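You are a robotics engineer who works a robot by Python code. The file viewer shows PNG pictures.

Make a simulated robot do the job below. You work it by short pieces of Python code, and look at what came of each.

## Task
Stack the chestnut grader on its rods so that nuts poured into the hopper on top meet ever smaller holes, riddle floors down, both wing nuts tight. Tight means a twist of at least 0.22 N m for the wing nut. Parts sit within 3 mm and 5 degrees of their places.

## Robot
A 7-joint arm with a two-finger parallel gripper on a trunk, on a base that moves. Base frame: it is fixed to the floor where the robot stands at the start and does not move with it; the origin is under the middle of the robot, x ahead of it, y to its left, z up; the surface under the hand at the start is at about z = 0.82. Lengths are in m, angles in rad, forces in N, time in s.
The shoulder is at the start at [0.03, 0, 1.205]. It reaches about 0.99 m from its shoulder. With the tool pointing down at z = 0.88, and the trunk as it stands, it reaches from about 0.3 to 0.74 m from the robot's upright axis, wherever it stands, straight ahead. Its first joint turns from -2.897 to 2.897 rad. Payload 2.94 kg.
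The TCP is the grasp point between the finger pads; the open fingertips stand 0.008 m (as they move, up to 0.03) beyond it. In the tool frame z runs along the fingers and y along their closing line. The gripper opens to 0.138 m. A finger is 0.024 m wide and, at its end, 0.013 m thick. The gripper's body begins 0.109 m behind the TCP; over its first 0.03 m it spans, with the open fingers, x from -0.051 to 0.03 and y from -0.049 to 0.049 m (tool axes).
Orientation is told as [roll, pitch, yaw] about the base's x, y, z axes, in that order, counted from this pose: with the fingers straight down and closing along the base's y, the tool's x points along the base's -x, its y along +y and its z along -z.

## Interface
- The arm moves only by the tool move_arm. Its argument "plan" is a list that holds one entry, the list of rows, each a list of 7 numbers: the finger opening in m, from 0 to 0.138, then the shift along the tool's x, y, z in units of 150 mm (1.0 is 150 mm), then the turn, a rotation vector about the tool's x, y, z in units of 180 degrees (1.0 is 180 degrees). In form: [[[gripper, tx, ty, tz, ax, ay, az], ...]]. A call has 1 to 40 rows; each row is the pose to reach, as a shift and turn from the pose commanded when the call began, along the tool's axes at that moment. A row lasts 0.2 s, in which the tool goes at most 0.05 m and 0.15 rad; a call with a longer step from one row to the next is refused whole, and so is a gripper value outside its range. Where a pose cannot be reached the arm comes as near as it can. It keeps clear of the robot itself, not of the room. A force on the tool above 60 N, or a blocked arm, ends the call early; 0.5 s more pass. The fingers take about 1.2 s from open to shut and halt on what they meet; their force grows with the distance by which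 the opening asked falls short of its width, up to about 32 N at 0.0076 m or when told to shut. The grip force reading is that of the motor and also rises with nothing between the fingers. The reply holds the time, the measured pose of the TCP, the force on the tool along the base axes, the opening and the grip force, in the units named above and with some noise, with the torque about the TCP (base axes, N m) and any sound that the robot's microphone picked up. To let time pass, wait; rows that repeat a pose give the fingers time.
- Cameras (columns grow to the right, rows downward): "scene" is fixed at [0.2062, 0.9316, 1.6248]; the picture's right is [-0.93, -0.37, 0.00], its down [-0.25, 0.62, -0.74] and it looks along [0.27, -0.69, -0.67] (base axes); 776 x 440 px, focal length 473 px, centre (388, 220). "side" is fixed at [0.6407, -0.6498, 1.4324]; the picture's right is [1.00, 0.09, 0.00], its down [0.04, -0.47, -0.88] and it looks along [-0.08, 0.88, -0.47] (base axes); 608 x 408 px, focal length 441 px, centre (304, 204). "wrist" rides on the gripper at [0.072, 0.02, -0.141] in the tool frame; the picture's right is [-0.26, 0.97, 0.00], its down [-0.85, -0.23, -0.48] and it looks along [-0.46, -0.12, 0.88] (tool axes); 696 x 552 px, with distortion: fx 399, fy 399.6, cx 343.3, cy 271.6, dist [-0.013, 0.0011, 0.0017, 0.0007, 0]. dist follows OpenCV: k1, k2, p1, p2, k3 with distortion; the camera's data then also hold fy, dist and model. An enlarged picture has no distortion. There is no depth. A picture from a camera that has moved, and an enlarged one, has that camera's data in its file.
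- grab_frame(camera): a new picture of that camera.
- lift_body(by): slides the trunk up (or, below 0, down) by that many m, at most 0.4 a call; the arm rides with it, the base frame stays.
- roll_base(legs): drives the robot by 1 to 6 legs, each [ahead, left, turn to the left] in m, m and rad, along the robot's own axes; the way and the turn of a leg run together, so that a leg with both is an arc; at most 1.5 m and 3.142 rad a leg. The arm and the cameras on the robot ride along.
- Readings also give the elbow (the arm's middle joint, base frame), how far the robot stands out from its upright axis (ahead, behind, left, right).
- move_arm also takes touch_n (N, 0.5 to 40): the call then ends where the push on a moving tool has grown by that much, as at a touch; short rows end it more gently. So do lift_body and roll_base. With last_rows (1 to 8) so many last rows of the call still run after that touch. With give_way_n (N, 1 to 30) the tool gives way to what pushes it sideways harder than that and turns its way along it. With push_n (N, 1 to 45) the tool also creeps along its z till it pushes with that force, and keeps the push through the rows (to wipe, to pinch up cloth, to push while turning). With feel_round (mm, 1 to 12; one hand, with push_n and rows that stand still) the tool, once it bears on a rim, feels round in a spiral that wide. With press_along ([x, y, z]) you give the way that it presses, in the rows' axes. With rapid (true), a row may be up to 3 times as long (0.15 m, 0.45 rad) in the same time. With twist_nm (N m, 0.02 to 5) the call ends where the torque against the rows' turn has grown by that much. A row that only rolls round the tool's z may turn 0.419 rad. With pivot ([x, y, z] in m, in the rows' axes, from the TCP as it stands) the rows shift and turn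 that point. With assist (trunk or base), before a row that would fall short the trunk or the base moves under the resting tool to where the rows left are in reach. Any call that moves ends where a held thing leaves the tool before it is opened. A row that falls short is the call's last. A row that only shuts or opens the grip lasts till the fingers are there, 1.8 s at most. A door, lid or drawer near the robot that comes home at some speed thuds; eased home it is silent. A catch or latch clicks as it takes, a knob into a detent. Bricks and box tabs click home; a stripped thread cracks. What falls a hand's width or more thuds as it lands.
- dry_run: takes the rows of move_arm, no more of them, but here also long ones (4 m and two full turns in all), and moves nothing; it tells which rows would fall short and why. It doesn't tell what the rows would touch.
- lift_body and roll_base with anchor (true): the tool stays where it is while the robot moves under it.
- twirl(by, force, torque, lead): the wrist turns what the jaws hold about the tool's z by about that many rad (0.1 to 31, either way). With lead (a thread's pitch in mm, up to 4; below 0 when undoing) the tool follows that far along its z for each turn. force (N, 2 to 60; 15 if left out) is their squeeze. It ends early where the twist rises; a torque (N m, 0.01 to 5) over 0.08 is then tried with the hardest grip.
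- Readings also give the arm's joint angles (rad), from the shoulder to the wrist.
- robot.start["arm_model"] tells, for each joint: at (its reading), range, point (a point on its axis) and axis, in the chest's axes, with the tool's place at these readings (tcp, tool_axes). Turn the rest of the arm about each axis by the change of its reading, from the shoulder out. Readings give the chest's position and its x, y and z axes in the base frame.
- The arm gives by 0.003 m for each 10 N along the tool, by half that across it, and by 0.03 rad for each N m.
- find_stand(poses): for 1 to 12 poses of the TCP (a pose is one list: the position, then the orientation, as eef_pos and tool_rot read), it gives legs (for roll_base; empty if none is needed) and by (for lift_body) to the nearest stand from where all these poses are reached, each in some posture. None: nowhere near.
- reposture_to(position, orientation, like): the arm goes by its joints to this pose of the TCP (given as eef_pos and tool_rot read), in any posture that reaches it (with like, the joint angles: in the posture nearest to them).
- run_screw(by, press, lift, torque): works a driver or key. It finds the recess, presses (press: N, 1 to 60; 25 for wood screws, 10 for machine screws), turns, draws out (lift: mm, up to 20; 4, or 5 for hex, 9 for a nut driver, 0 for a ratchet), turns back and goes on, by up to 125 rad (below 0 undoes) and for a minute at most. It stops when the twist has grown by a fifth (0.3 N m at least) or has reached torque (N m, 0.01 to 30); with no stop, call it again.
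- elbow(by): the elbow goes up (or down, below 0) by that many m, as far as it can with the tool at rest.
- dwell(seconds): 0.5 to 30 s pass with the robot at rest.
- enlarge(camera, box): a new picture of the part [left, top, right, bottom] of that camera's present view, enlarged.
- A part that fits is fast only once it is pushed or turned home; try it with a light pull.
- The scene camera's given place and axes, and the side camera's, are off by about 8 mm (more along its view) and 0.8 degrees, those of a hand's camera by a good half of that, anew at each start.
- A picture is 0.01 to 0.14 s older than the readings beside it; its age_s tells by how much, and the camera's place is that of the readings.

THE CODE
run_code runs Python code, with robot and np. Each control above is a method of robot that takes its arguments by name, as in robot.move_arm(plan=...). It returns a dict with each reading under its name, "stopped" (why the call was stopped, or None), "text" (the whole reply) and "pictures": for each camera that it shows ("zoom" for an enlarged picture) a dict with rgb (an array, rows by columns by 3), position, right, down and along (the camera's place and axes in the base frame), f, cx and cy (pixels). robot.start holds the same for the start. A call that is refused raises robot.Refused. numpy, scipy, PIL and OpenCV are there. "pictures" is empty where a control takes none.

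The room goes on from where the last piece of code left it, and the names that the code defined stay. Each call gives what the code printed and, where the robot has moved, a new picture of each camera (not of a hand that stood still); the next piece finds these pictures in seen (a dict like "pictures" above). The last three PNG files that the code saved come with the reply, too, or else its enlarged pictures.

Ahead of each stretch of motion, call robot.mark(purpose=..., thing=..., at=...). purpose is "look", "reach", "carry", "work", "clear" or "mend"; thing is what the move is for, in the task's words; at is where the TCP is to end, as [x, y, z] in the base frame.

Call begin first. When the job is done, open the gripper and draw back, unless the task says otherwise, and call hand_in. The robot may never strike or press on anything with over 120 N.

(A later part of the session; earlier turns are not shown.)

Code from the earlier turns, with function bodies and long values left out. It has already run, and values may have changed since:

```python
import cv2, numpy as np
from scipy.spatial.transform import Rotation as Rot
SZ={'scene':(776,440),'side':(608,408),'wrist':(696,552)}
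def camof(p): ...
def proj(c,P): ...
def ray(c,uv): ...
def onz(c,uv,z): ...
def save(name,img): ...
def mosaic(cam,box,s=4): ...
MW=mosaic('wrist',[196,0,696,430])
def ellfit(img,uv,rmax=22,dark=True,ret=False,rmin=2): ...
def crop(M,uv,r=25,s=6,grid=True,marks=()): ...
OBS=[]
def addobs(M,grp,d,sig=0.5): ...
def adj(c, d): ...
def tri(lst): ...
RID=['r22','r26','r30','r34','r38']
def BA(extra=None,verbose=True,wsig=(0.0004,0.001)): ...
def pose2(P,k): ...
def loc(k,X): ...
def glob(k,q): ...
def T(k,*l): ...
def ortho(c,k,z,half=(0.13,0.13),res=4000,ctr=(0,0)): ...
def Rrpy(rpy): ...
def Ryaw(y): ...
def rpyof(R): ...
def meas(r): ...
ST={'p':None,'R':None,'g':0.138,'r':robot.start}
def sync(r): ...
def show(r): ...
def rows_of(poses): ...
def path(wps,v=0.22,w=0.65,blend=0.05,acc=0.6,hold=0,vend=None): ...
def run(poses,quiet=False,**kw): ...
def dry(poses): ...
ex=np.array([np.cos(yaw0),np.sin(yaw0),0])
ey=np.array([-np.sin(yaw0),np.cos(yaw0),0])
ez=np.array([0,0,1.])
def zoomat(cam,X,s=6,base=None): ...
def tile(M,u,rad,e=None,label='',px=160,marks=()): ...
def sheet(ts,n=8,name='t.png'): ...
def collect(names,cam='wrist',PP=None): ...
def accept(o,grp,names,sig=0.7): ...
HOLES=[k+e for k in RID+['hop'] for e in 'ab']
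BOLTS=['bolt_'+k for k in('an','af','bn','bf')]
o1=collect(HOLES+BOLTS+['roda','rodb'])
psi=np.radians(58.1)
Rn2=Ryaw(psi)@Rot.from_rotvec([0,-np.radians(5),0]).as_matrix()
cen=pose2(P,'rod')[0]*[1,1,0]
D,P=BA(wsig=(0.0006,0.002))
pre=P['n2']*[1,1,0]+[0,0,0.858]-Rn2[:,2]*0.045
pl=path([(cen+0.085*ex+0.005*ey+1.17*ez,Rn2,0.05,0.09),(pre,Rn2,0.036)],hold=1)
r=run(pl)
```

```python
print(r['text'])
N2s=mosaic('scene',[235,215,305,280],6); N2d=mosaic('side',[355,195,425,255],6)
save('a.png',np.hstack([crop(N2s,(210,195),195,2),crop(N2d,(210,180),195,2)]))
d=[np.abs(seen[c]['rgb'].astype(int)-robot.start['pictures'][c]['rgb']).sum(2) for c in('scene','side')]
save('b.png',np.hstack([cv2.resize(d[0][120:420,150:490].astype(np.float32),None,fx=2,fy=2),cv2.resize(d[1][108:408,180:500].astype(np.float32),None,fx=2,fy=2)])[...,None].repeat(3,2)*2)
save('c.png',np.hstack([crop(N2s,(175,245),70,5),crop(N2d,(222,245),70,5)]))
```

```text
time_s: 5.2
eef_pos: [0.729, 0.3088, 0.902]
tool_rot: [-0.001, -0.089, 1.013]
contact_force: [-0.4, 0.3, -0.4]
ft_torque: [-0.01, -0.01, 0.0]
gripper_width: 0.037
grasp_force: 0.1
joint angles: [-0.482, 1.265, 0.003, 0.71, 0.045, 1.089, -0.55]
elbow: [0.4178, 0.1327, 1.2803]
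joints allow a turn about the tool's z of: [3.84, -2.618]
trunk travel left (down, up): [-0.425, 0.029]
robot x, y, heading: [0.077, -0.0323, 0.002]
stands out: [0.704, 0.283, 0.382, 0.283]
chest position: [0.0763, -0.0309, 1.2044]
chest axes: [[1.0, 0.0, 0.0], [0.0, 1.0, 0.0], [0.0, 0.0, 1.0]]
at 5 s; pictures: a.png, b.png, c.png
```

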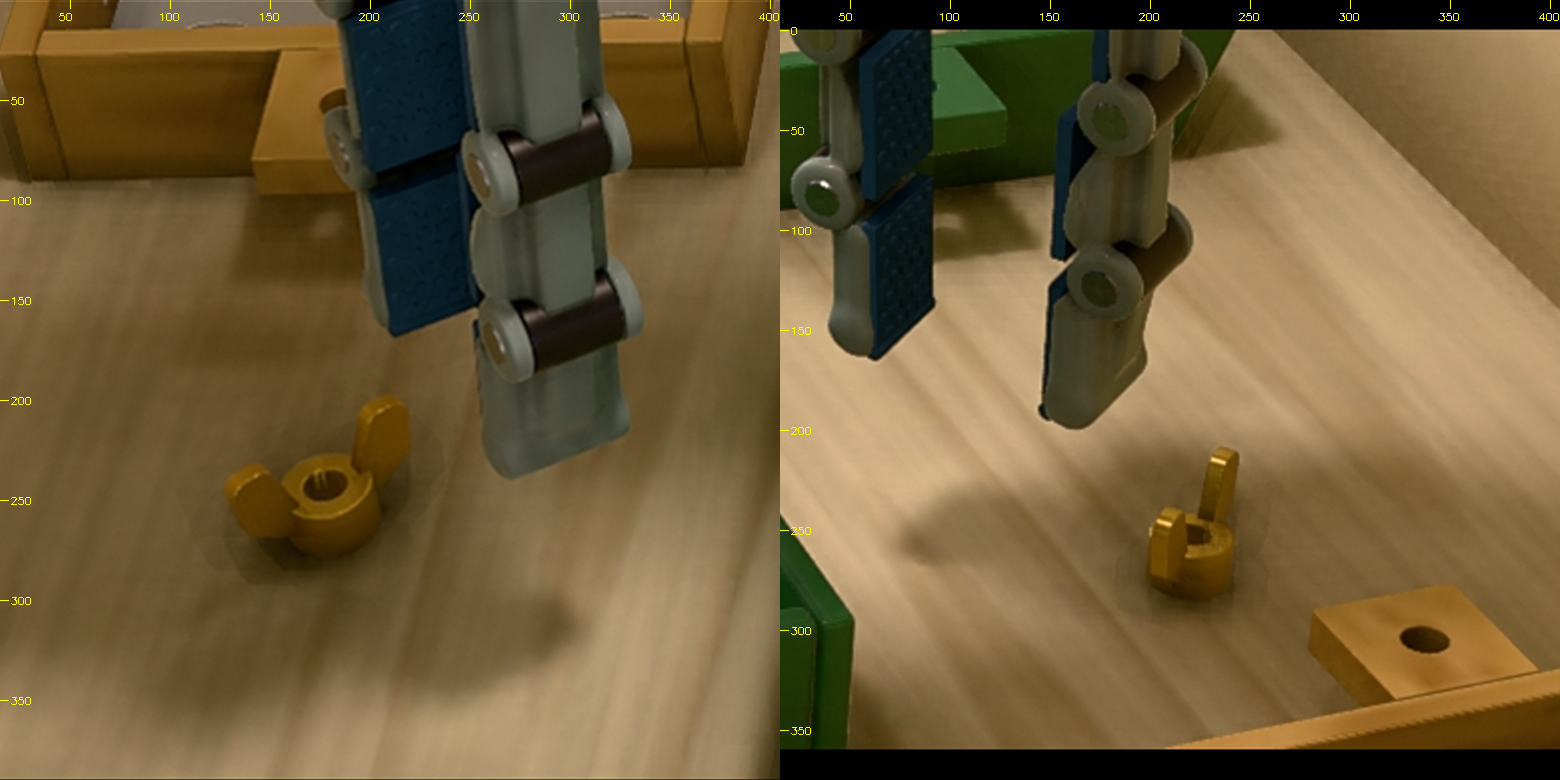

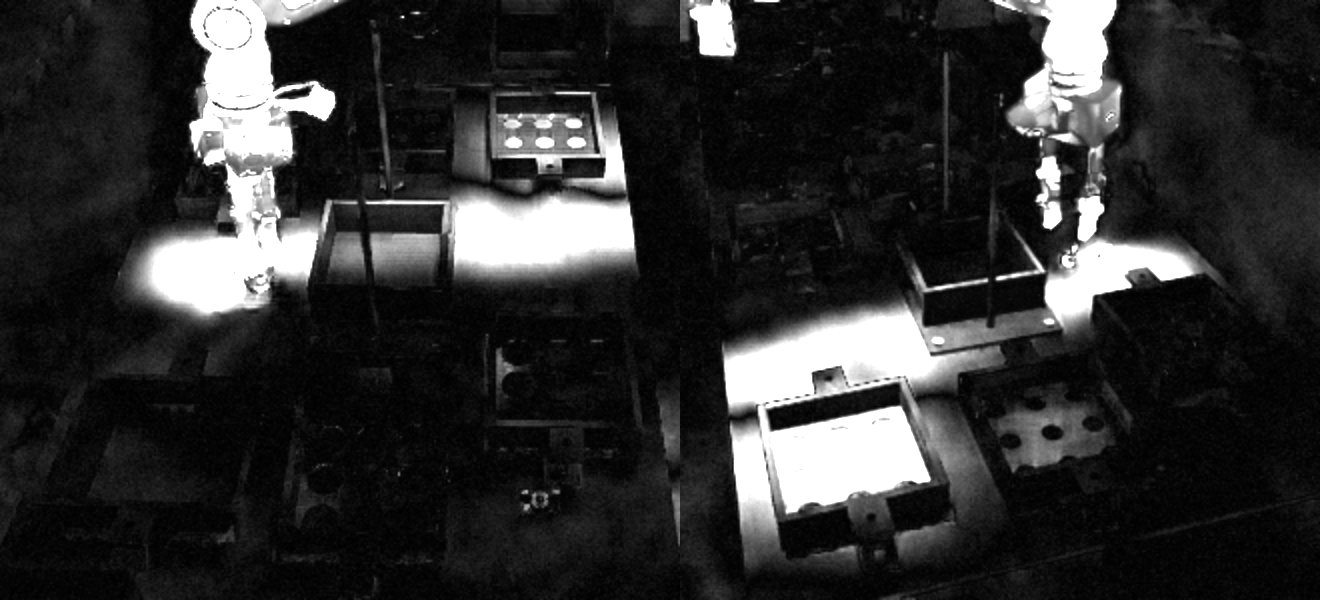

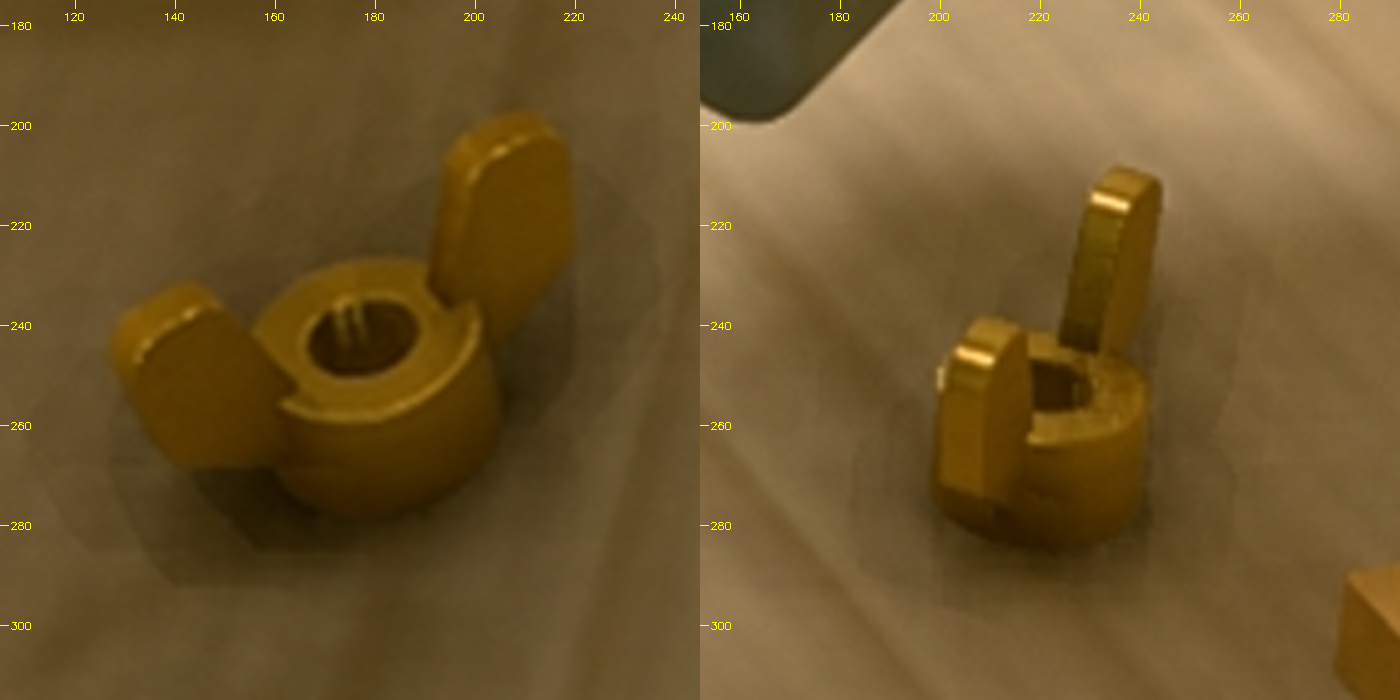

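```python
addobs(N2s,'scene',{'m2':(177.5,242.5),'m2w1':(138.5,236.5),'m2w2':(206,202)},0.8); addobs(N2d,'side',{'m2':(221,252.3),'m2w1':(236.5,211),'m2w2':(208.5,241.5)},0.8)
o2=collect(['r30b','hopa','bolt_bf'])
accept(o2,'w2',['r30b','hopa'],0.8); accept(o2,'w2',['bolt_bf'],1.5)
D,P=BA(wsig=(0.0006,0.002))
for k in RID+['hop','rod']:
    c,y,L=pose2(P,k); print(k,c,np.degrees(y).round(2),L.round(4))
w=P['m2w1']-P['m2w2']; print(P['m2'],P['m2']-P['n2'],np.degrees(np.arctan2(w[1],w[0])),loc('rod',P['m2']))
p,R=meas(r)
def onplane(c,uv,p0,n):
    d=ray(c,uv)[0]; return c['C']+d*((p0-c['C'])@n)/(d@n)
c=adj(N2d,D['side'])
for uv,s in(((62,165),1),((93,137),1),((146,193),-1)): print('side',R.T@(onplane(c,uv,p+R[:,1]*s*0.0185,R[:,1])-p))
c=adj(N2s,D['scene']); print('scene',R.T@(onplane(c,(211,168),p-R[:,1]*0.0185,R[:,1])-p))
WF=mosaic('wrist',[250,180,430,330],4); save('a.png',crop(WF,(360,330),330,2))
```

```text
cost 27.582836961494333 rms 0.5535921171020416
  out scene m2w2 [-1.7415 -0.6554]
  out side m2 [-1.8602  0.7306]
  out side m2w1 [-1.9491  0.7805]
  out side m2w2 [-2.0656  0.763 ]
scene [-1.8813 -0.3056  1.6742 18.1941 -8.1368  6.2512]
side [  0.281   -1.6339 -12.669   -1.0147  -5.1481   8.17  ]
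wm [ 1.9886 -1.2068  0.7818 -0.4625 -0.8652 -3.2085]
w0 [ 2.5124 -1.1738  1.1277 -0.7642 -0.5474 -3.7096]
w1 [ 1.535  -1.2445  0.4761 -0.0841 -1.6951 -3.7136]
w2 [ 2.0219 -1.2583  0.76   -0.634  -0.5464 -2.8314]
r22 [ 0.6992 -0.0002  0.8584] 20.46 0.1838
r26 [ 0.5089 -0.0612  0.8584] 21.6 0.1838
r30 [0.848  0.1537 0.8584] 22.78 0.1838
r34 [0.4977 0.4992 0.8584] 22.3 0.1838
r38 [0.3614 0.3272 0.8584] 20.36 0.1838
hop [0.6915 0.5509 0.8624] 19.12 0.1838
rod [0.6027 0.2484 1.1163] 20.17 0.1838
[0.7745 0.3139 0.8332] [ 0.0431 -0.0001 -0.0005] 61.43291821447734 [[0.1838 0.0023 0.8332]]
side [0.0176 0.0185 0.0218]
side [-0.0084  0.0185  0.0226]
side [ 0.0128 -0.0185  0.0253]
scene [-0.0111 -0.0185  0.0252]
at 5 s; pictures: t.png, a.png
```

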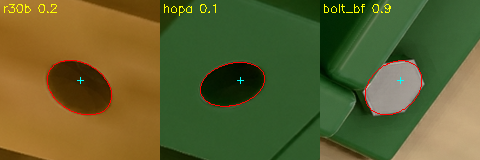

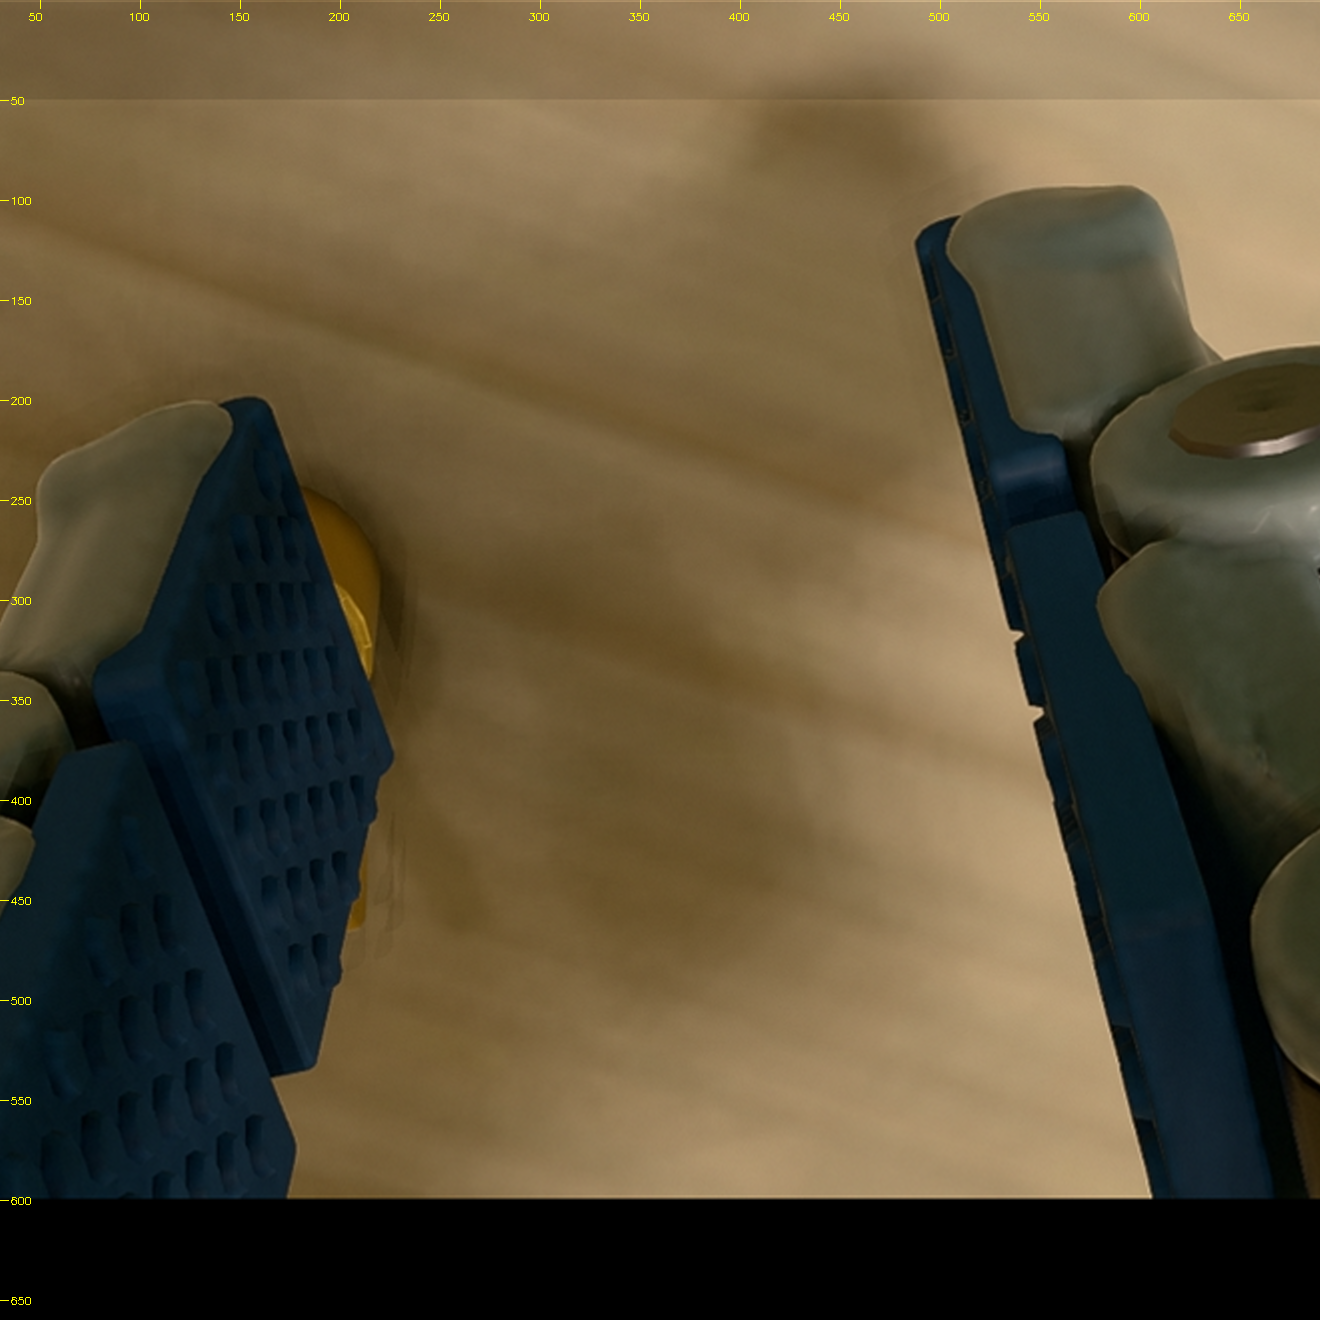

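```python
OBS[:]=[o for o in OBS if not o[2].startswith('m2')]
D,P=BA(wsig=(0.0006,0.002))
for cam in('scene','side'):
    o=collect([h for h in HOLES if h not in('r30a','r30b','hopa','hopb')]+BOLTS,cam)
    print(cam,{n:np.round(v[1]-v[4],1).tolist() for n,v in o.items()})
print(N2s['f'],N2s['cx'],N2s['cy'],N2d['f'],N2d['cx'],N2d['cy'])
```

```text
cost 10.354498869113602 rms 0.2223901053278389
scene [-2.2129 -0.1387  2.058  18.4288 -7.8182  5.7195]
side [  0.1422  -1.758  -12.9811  -1.0184  -5.0193   7.6788]
wm [ 2.0721 -1.2136  0.6728 -0.6203 -0.9613 -3.5694]
w0 [ 2.6056 -1.1932  1.0247 -0.99   -0.688  -4.0496]
w1 [ 1.6094 -1.2333  0.3587 -0.2744 -1.7826 -4.0789]
w2 [ 2.1087 -1.2708  0.6515 -0.7246 -0.6255 -3.2698]
scene {'r22a': [-0.2, -0.0], 'r22b': [0.2, -0.1], 'r26a': [-0.2, -0.2], 'r26b': [-0.1, -0.2], 'r34a': [-0.1, 0.0], 'r34b': [-0.2, -0.1], 'r38a': [-0.1, -0.2], 'r38b': [-0.0, -0.1], 'bolt_an': [4.0, 3.1], 'bolt_af': [-3.4, -0.6], 'bolt_bn': [-0.3, 0.3], 'bolt_bf': [0.1, 0.5]}
side {'r22a': [-0.1, 0.1], 'r22b': [0.0, 0.0], 'r26a': [0.2, -0.1], 'r26b': [0.1, -0.0], 'r34a': [-0.2, 0.1], 'r34b': [0.0, -0.0], 'r38a': [-0.0, 0.0], 'r38b': [0.0, -0.0], 'bolt_an': [0.0, 0.1], 'bolt_af': [0.2, 0.1], 'bolt_bn': [0.6, 1.1], 'bolt_bf': [4.4, 7.8]}
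2837.3999999999996 917.5 29.5 2644.2 -306.5 53.5
at 5 s; pictures: t.png
```

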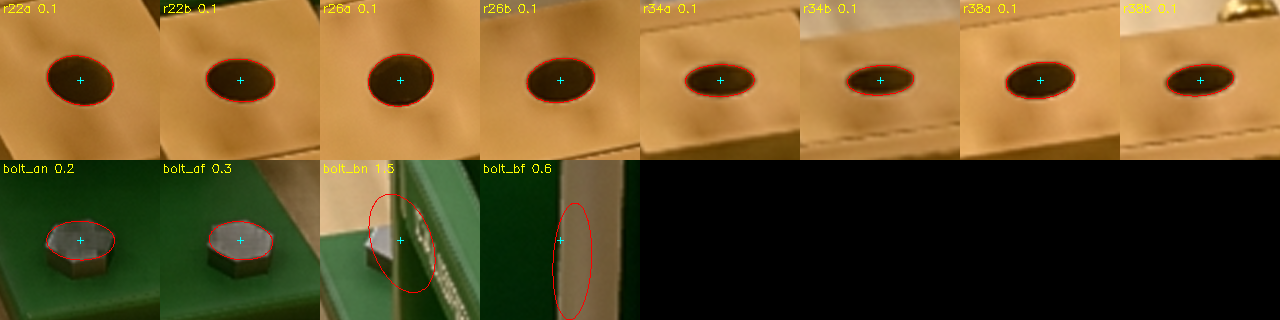

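```python
for c in('scene','side','wrist'): rr=robot.grab_frame(camera=c); print(rr['pictures'][c]['age_s'])
N2s=mosaic('scene',[235,215,305,280],6); N2d=mosaic('side',[355,195,425,255],6)
save('c.png',np.hstack([crop(N2s,(175,245),70,5),crop(N2d,(222,245),70,5)]))
```

```text
0.071
0.045
0.045
at 5 s; pictures: c.png
```

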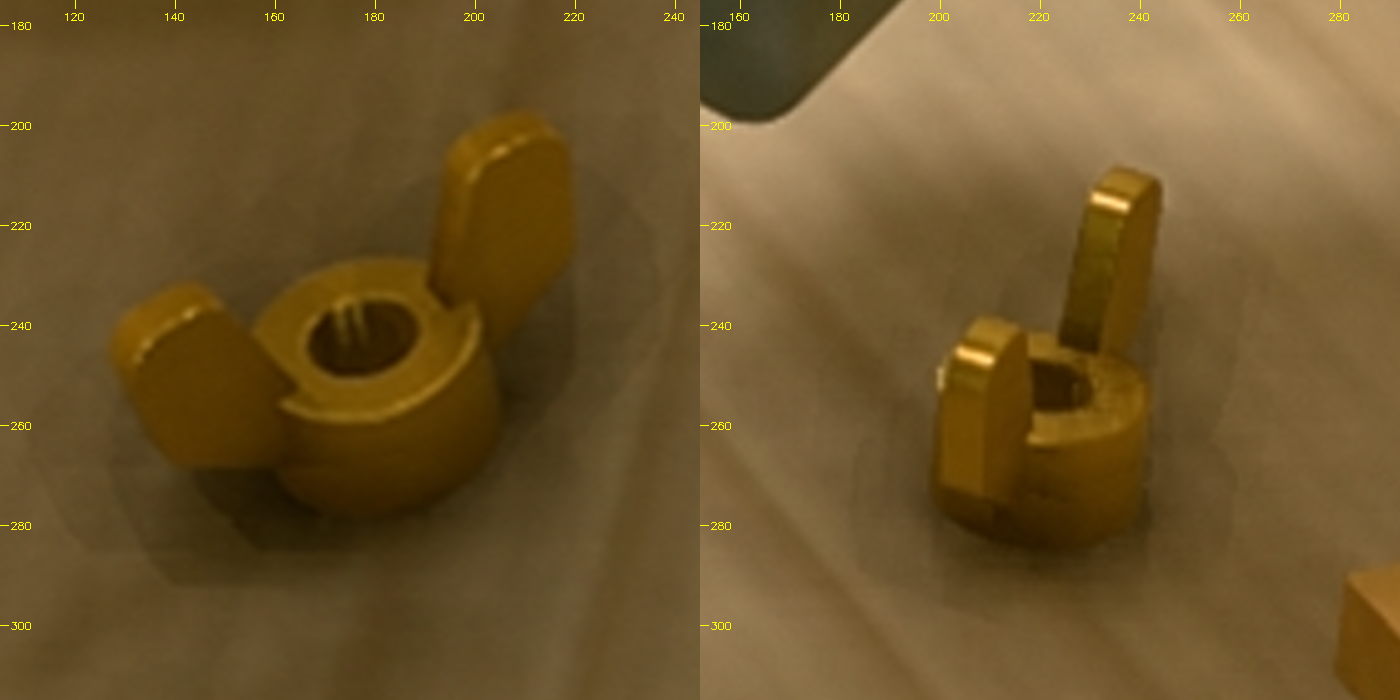

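```python
c=adj(WF,D['w2']); pw=WF['C']-R@np.array([0.072,0.02,-0.141]); print(pw-p)
for uv,s in(((163,197),-1),((228,381),-1),((487,117),1)): print('wrist',R.T@(onplane(c,uv,p+R[:,1]*s*0.0185,R[:,1])-p), R.T@(onplane(c,uv,p+R[:,2]*0.0245,R[:,2])-p))
m2=tri([(adj(N2s,D['scene']),(177.5,242.5)),(adj(N2d,D['side']),(221,252.3))]); print(m2)
Rn2=Ryaw(np.radians(45))@Rot.from_rotvec([0,-np.radians(13),0]).as_matrix()
tipg=np.array([m2[0],m2[1],0.8275]); g2=tipg-Rn2[:,2]*0.026
pre=g2-Rn2[:,2]*0.035
pl=path([(pre,Rn2,0.036)],v=0.12,hold=1); dry(pl+[(g2,Rn2,0.036)])
robot.mark(purpose='mend',thing='far wing nut',at=pre.tolist())
r=run(pl)
N2s=mosaic('scene',[235,215,305,280],6); N2d=mosaic('side',[355,195,425,255],6)
save('c.png',np.hstack([crop(N2s,(175,225),90,4),crop(N2d,(222,225),90,4)]))
```

```text
[-0.0013  0.0001  0.0014]
wrist [ 0.0112 -0.0185  0.0292] [ 0.0129 -0.0173  0.0245]
wrist [-0.0136 -0.0185  0.0289] [-0.0114 -0.0174  0.0245]
wrist [-0.0076  0.0185  0.0804] [0.0127 0.0197 0.0245]
[0.7746 0.3139 0.8333]
7 every row is in reach
t 6.8 stop: None pos [0.7664, 0.3042, 0.8874] rot [0.001, -0.227, 0.789] F [0.1, 0.2, -0.3] T [-0.01, -0.06, 0.03] w 0.037 0.0 q [-0.443, 1.271, -0.005, 0.763, 0.103, 0.897, -0.403] el [0.4251, 0.1208, 1.2801]
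    ["joints allow a turn about the tool's z of: [3.665, -2.793]"]
    err mm [1.5129 0.0343 0.4634] mrad [0.7637 0.6146 3.8268]
at 7 s; pictures: scene, wrist, side, c.png
```

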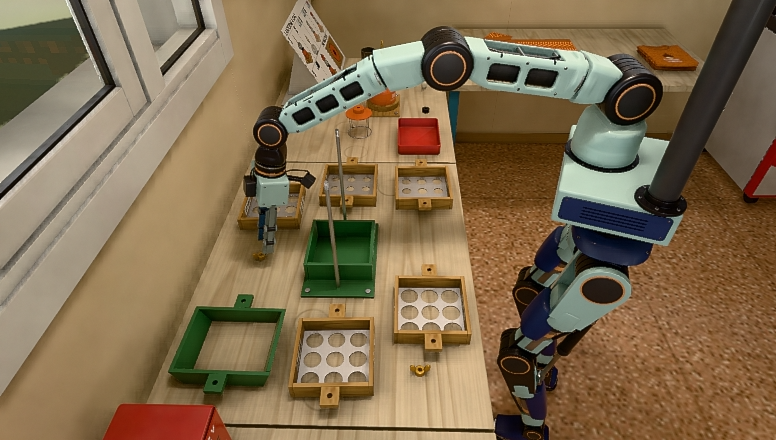

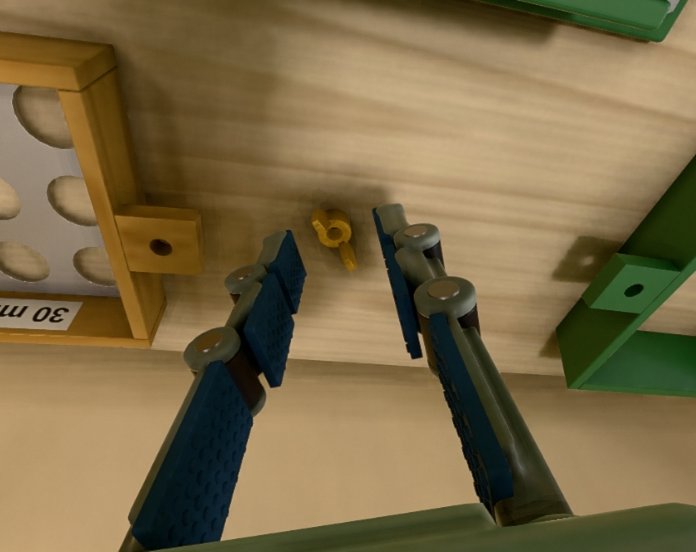

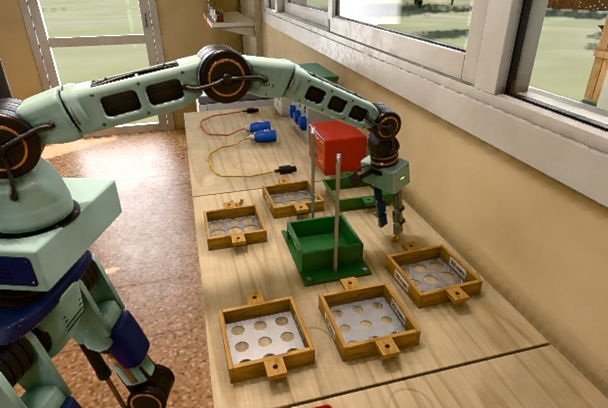

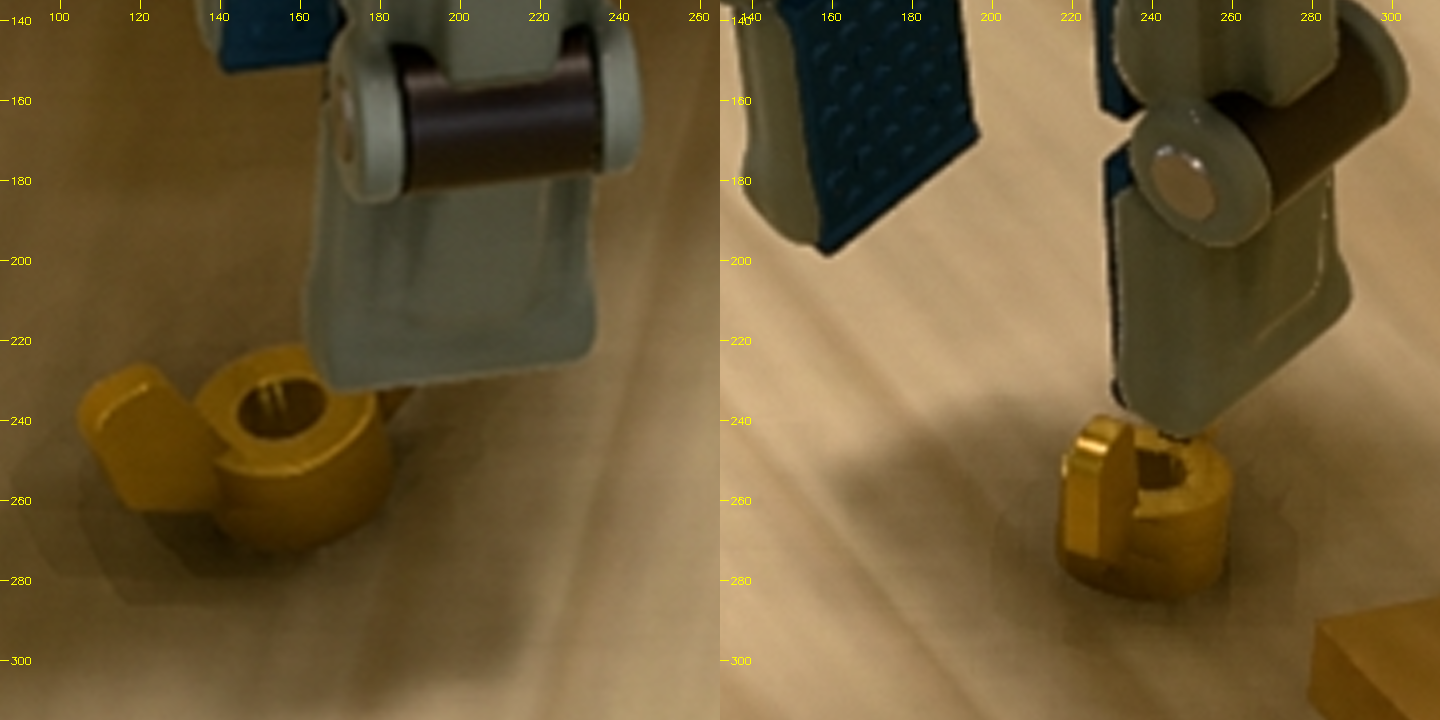

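```python
o3=collect(['r30b','hopa']); accept(o3,'w3',['r30b','hopa'],0.8)
Mn=zoomat('wrist',m2+[0.008,0,0],4)
save('a.png',Mn['img'])
a=[(adj(N2s,D['scene']),(155.5,237)),(adj(N2d,D['side']),(239.5,251.5))]
m2=tri(a); print(m2,[proj(c,m2)[0]-u for c,u in a]); print(proj(adj(Mn,D['wm']),m2))
```

```text
[0.7831 0.3149 0.8338] [array([-0.4814, -0.2326]), array([-0.4293,  0.2263])]
[[354.9559 283.752 ]]
at 7 s; pictures: t.png, a.png
```

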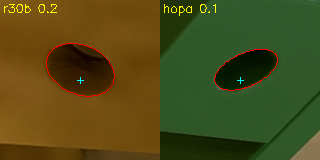

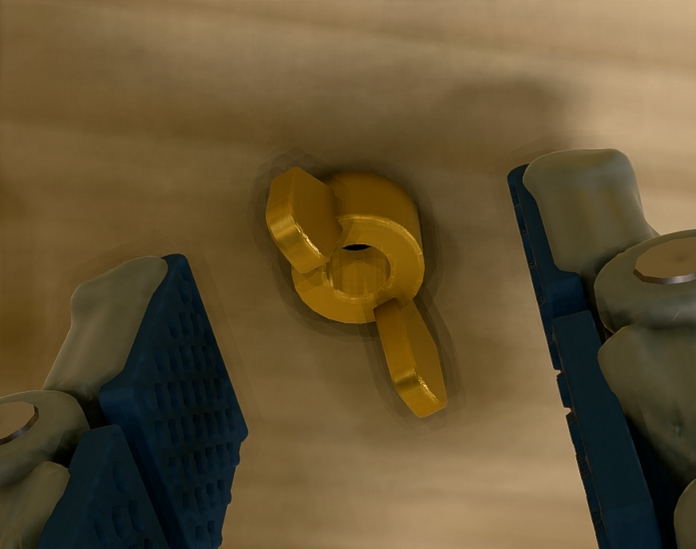

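```python
Rn2=Ryaw(np.radians(45))@Rot.from_rotvec([0,-np.radians(14.5),0]).as_matrix()
tipg=np.array([m2[0]-0.0005,m2[1]-0.0003,0.8278]); g2=tipg-Rn2[:,2]*0.025
pl=path([(g2-Rn2[:,2]*0.018,Rn2,0.036,0.012),(g2,Rn2,0.036)],v=0.07); dry(pl)
robot.mark(purpose='reach',thing='far wing nut',at=g2.tolist())
r=run(pl+[(g2,Rn2,0.010)]*2)
N2s=mosaic('scene',[235,215,305,280],6); N2d=mosaic('side',[355,195,425,255],6)
save('c.png',np.hstack([crop(N2s,(175,225),90,4),crop(N2d,(242,225),90,4)]))
```

```text
6 every row is in reach
t 9.3 stop: None pos [0.7787, 0.3099, 0.8538] rot [-0.002, -0.25, 0.781] F [-0.9, -0.7, -0.3] T [0.01, -0.03, -0.01] w 0.0169 23.8 q [-0.44, 1.388, 0.0, 0.63, 0.105, 0.89, -0.398] el [0.4324, 0.1205, 1.2339]
    ['mean force: [0.11, -0.22, 0.19]', "joints allow a turn about the tool's z of: [3.665, -2.793]"]
    err mm [ 0.5372 -0.3168  1.7963] mrad [-3.5407  0.8108 -4.8959]
at 9 s; pictures: scene, wrist, side, c.png
```

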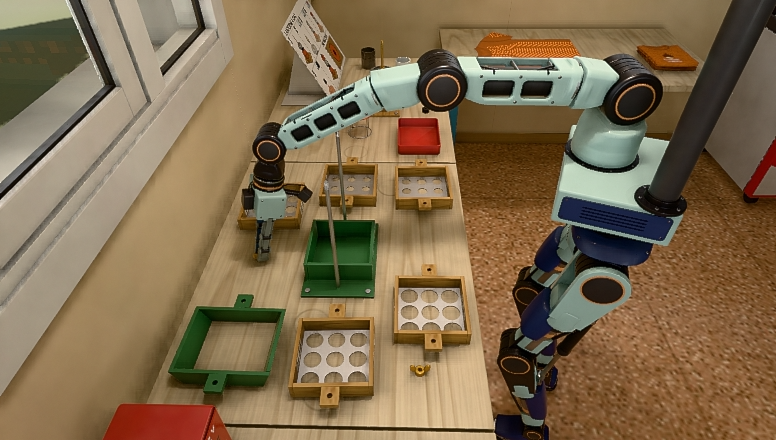

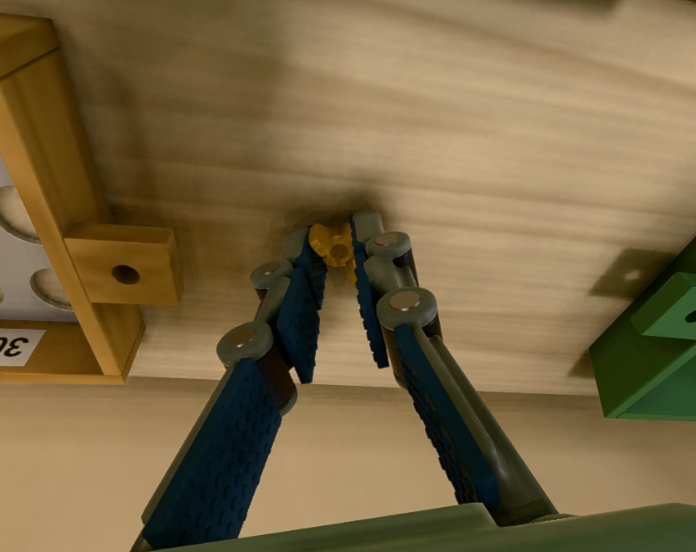

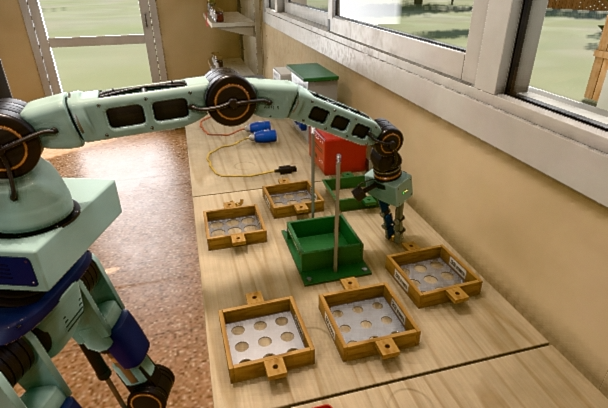

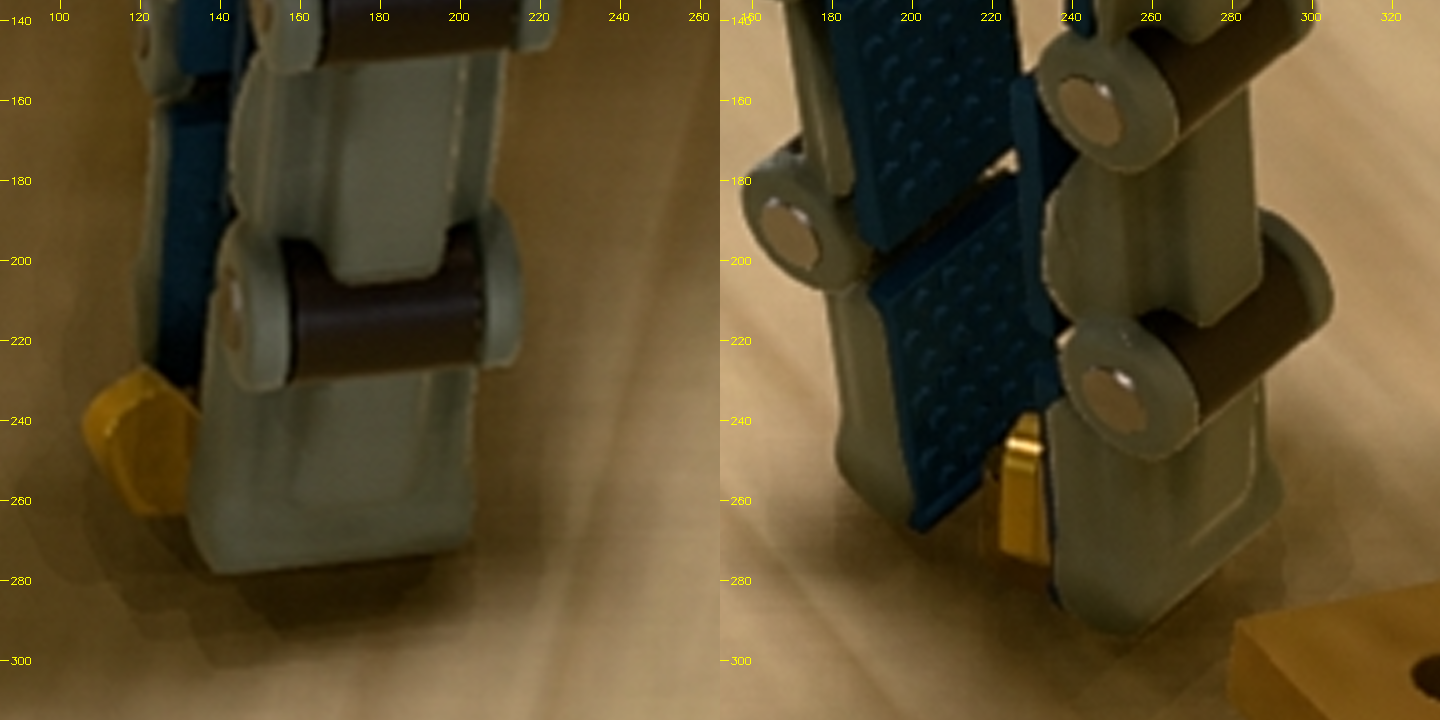

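```python
cen=pose2(P,'rod')[0]*[1,1,0]; yaw0=pose2(P,'rod')[1]
ex=np.array([np.cos(yaw0),np.sin(yaw0),0]); ey=np.array([-np.sin(yaw0),np.cos(yaw0),0])
def L3(x,y,z): return cen+x*ex+y*ey+z*ez
def Rt(psi,tilt): return Ryaw(np.radians(psi))@Rot.from_rotvec([0,-np.radians(tilt),0]).as_matrix()
Rp=Rt(80,14.5); park=L3(-0.19,-0.05,0); gp=park+ez*0.8278-Rp[:,2]*0.025
g=0.009
pl=path([(g2+[-0.003,0,0.05],Rn2,g,0.03),(L3(0.11,0.0,1.175),Rt(50,14.5),g,0.08),(L3(-0.165,-0.04,1.175),Rt(72,14.5),g,0.09),(gp+ez*0.06,Rp,g,0.03),(gp+ez*0.006,Rp,g)],v=0.23); dry(pl)
print([np.round(loc('rod',x[0])[0],3).tolist() for x in pl])
robot.mark(purpose='carry',thing='far wing nut',at=gp.tolist())
r=run(pl)
if not r['stopped']:
    r=run([(gp+ez*z,Rp,g) for z in (0.003,0.0,-0.002,-0.003)],touch_n=2.0)
```

```text
23 every row is in reach
[[0.186, -0.002, 0.859], [0.184, -0.002, 0.88], [0.179, -0.002, 0.916], [0.168, -0.001, 0.958], [0.157, -0.001, 1.001], [0.145, -0.001, 1.044], [0.134, -0.001, 1.087], [0.119, -0.001, 1.128], [0.09, -0.004, 1.161], [0.049, -0.009, 1.175], [0.005, -0.015, 1.175], [-0.039, -0.022, 1.175], [-0.083, -0.028, 1.175], [-0.126, -0.035, 1.167], [-0.158, -0.041, 1.139], [-0.173, -0.044, 1.098], [-0.178, -0.047, 1.054], [-0.183, -0.05, 1.01], [-0.187, -0.052, 0.966], [-0.192, -0.055, 0.922], [-0.193, -0.055, 0.886], [-0.193, -0.055, 0.865], [-0.193, -0.055, 0.858]]
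t 14.4 stop: None pos [0.4415, 0.1303, 0.8602] rot [-0.003, -0.254, 1.39] F [-0.2, 0.0, -0.2] T [0.01, 0.02, -0.02] w 0.0169 23.8 q [0.019, 0.709, 0.325, 2.32, 0.588, 0.044, -1.759] el [0.3654, -0.0242, 1.4575]
    ["joints allow a turn about the tool's z of: [5.585, -3.142]"]
    err mm [0.9624 0.4585 2.1963] mrad [ 0.3994 -3.0223 -7.0159]
t 15.6 stop: stopped in row 4: the force on the tool changed by as much as was asked; the commanded pose now lies on the row's line, as far along as the tool got pos [0.4407, 0.1288, 0.8532] rot [-0.003, -0.254, 1.39] F [0.6, -0.3, 0.7] T [0.01, -0.01, 0.01] w 0.0169 23.4 q [0.028, 0.728, 0.33, 2.316, 0.581, 0.028, -1.759] el [0.3686, -0.0263, 1.4517]
    ["joints allow a turn about the tool's z of: [5.585, -3.142]", "stopped in row 4: the force on the tool changed by as much as was asked; the commanded pose now lies on the row's line, as far along as the tool got"]
    err mm [ 0.1624 -1.0415  4.1963] mrad [ 0.3994 -3.0223 -7.0159]
at 16 s; pictures: scene, wrist, side
```

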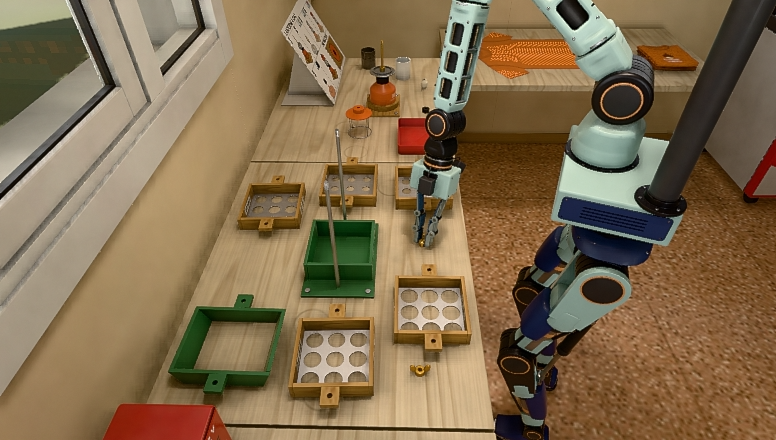

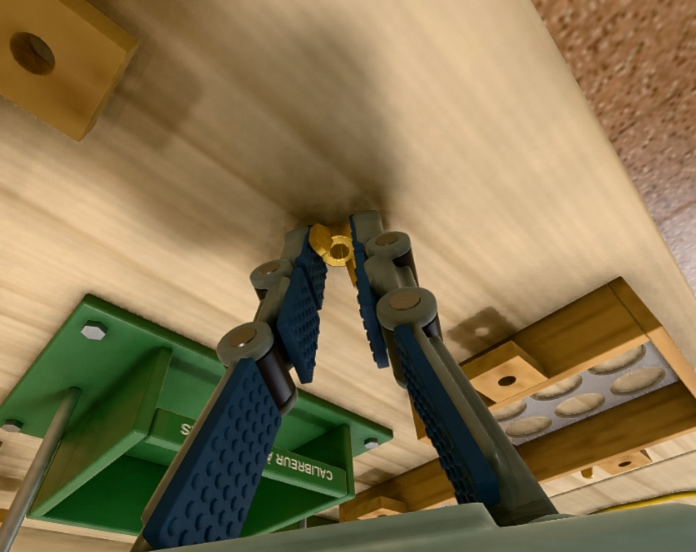

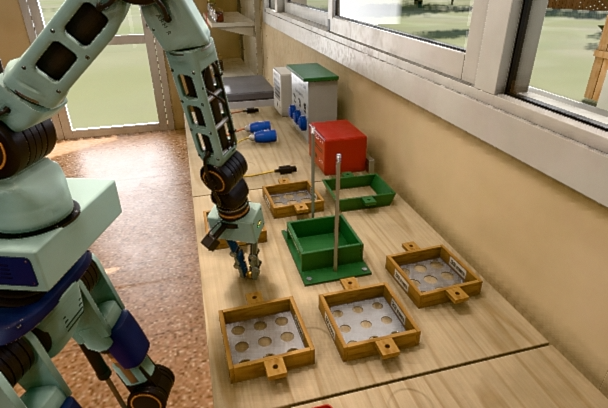

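```python
o4=collect(['r26b','r38a','bolt_an','r38b'])
def gripof(k,z=0.8615):
    return glob(k,[-0.0708,0,z])[0],Ryaw(pose2(P,k)[1]+np.pi/2)
p0,Rq=ST['p'].copy(),ST['R']
robot.mark(purpose='clear',thing='far wing nut',at=(p0+ez*0.05).tolist())
r=run([(p0,Rq,0.034)],quiet=True)
gk,Rk=gripof('r22')
pl=path([(p0+ez*0.085,Rq,0.034,0.045),(gk+ez*0.095,Rk,0.034,0.05),(gk+ez*0.04,Rk,0.034)],hold=1); dry(pl)
robot.mark(purpose='reach',thing='22 mm riddle',at=gk.tolist())
r=run(pl)
```

```text
13 every row is in reach
t 19.3 stop: None pos [0.6328, -0.0229, 0.8988] rot [0.003, -0.002, 1.932] F [0.9, 0.4, -0.8] T [0.03, -0.01, -0.01] w 0.0341 0.0 q [-0.045, 0.819, -0.044, 1.655, 0.056, 0.674, -1.962] el [0.3931, -0.02, 1.4232]
    ["joints allow a turn about the tool's z of: [5.76, -1.745]"]
    err mm [-0.1668  2.1185 -2.7   ] mrad [0.8172 3.5117 3.6574]
at 19 s; pictures: scene, wrist, side, t.png
```

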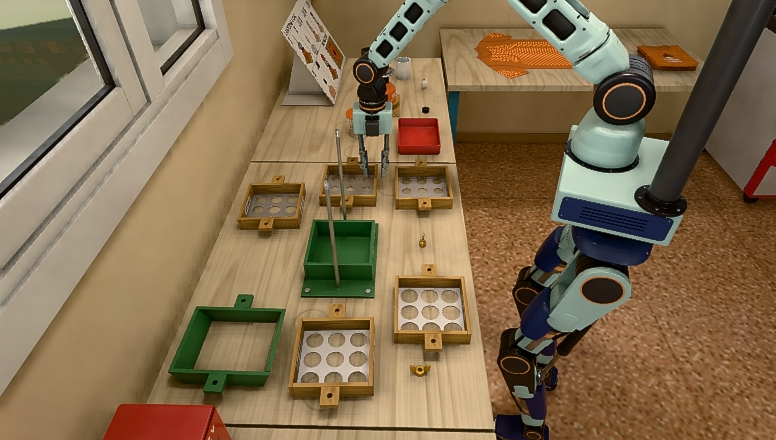

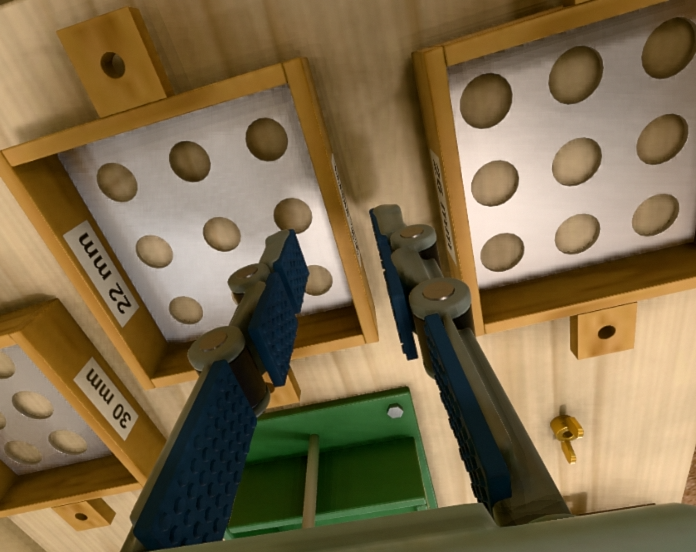

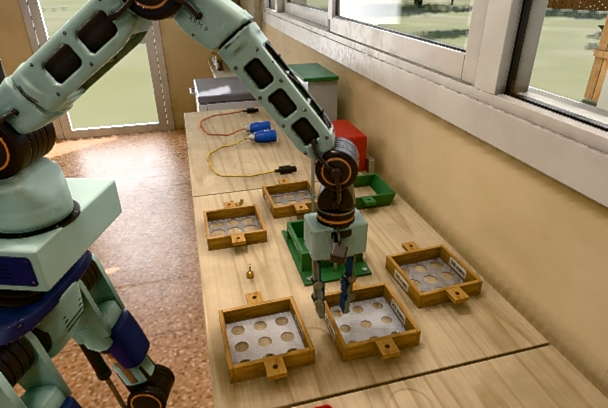

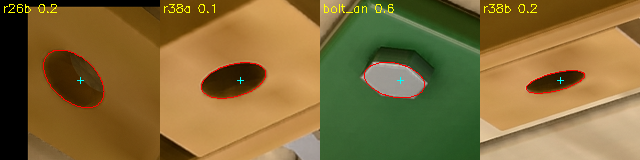

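```python
accept(o4,'w4',['r26b','r38a','r38b'],0.8); accept(o4,'w4',['bolt_an'],2)
o=collect(['r22a','r22b','r26a','r26b'],'side'); print({n:np.round(v[1]-v[4],1).tolist() for n,v in o.items()})
o5=collect(['r22a','r26b','r30b','bolt_an'])
accept(o5,'w5',['r22a','r26b','r30b'],0.8); accept(o5,'w5',['bolt_an'],2)
D,P=BA(wsig=(0.0008,0.0025))
for k in RID+['hop','rod']:
    c,y,L=pose2(P,k); print(k,c,np.degrees(y).round(2),L.round(4))
```

```text
{'r22a': [-0.0, 0.1], 'r22b': [0.7, 8.3], 'r26a': [0.2, 0.0], 'r26b': [0.2, 0.0]}
cost 12.551642509334243 rms 0.2123246777430103
scene [-1.8371  0.5273  3.5302 18.4329 -8.3261  5.1383]
side [  1.0027  -0.7374 -11.8748  -0.9861  -5.7392   7.334 ]
wm [ 2.0699 -1.1332  1.7716 -0.3266 -0.5152 -3.7756]
w0 [ 2.6381 -1.3308  2.3699 -0.7949 -0.3919 -4.8168]
w1 [ 1.555  -1.3022  1.7065  0.1179 -1.2353 -4.7929]
w2 [ 2.058  -1.6373  1.5993  0.2207 -0.1039 -3.7433]
w3 [ 1.8882 -0.4452  2.239  -1.6161 -1.3486 -3.148 ]
w4 [ 2.7038 -1.5314  1.7199  0.5595 -0.2981 -4.2729]
w5 [ 1.7872 -0.6004  1.0424 -0.5768  0.1086 -3.0319]
r22 [ 0.6995 -0.      0.8575] 20.52 0.1836
r26 [ 0.5094 -0.0612  0.8575] 21.66 0.1837
r30 [0.848  0.154  0.8575] 22.85 0.1836
r34 [0.4976 0.4988 0.8575] 22.35 0.1837
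r38 [0.3616 0.3268 0.8575] 20.4 0.1837
hop [0.6911 0.5506 0.8615] 19.19 0.1837
rod [0.6028 0.2485 1.1152] 20.23 0.1837
at 19 s; pictures: t.png
```

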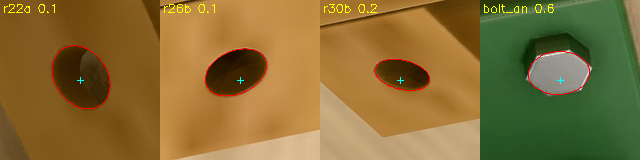

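```python
def blend_meas(k=0.7,kr=0.6):
    p,R=meas(ST['r']); ST['p']=ST['p']+k*(p-ST['p'])
    ST['R']=Rot.from_rotvec(kr*Rot.from_matrix(R@ST['R'].T).as_rotvec()).as_matrix()@ST['R']
blend_meas()
def frame():
    global cen,yaw0,ex,ey
    cen=pose2(P,'rod')[0]*[1,1,0]; yaw0=pose2(P,'rod')[1]
    ex=np.array([np.cos(yaw0),np.sin(yaw0),0]); ey=np.array([-np.sin(yaw0),np.cos(yaw0),0])
frame()
gk,Rk=gripof('r22',0.860)
robot.mark(purpose='reach',thing='22 mm riddle',at=gk.tolist())
pl=path([(gk+ez*0.022,Rk,0.030,0.01),(gk,Rk,0.026)],v=0.09)
r=run(pl+[(gk,Rk,0.0)]*2)
```

```text
t 21.8 stop: None pos [0.6346, -0.0233, 0.8616] rot [0.004, 0.0, 1.93] F [-0.4, -0.4, 0.4] T [0.06, 0.06, -0.04] w 0.0081 32.0 q [-0.042, 0.901, -0.038, 1.637, 0.051, 0.611, -1.955] el [0.4072, -0.0188, 1.4018]
    ['mean force: [-0.33, -0.32, -0.04]', "joints allow a turn about the tool's z of: [5.76, -1.745]"]
    err mm [1.3963 1.5718 1.6   ] mrad [-1.4043  3.7454  0.9854]
at 22 s; pictures: scene, wrist, side
```

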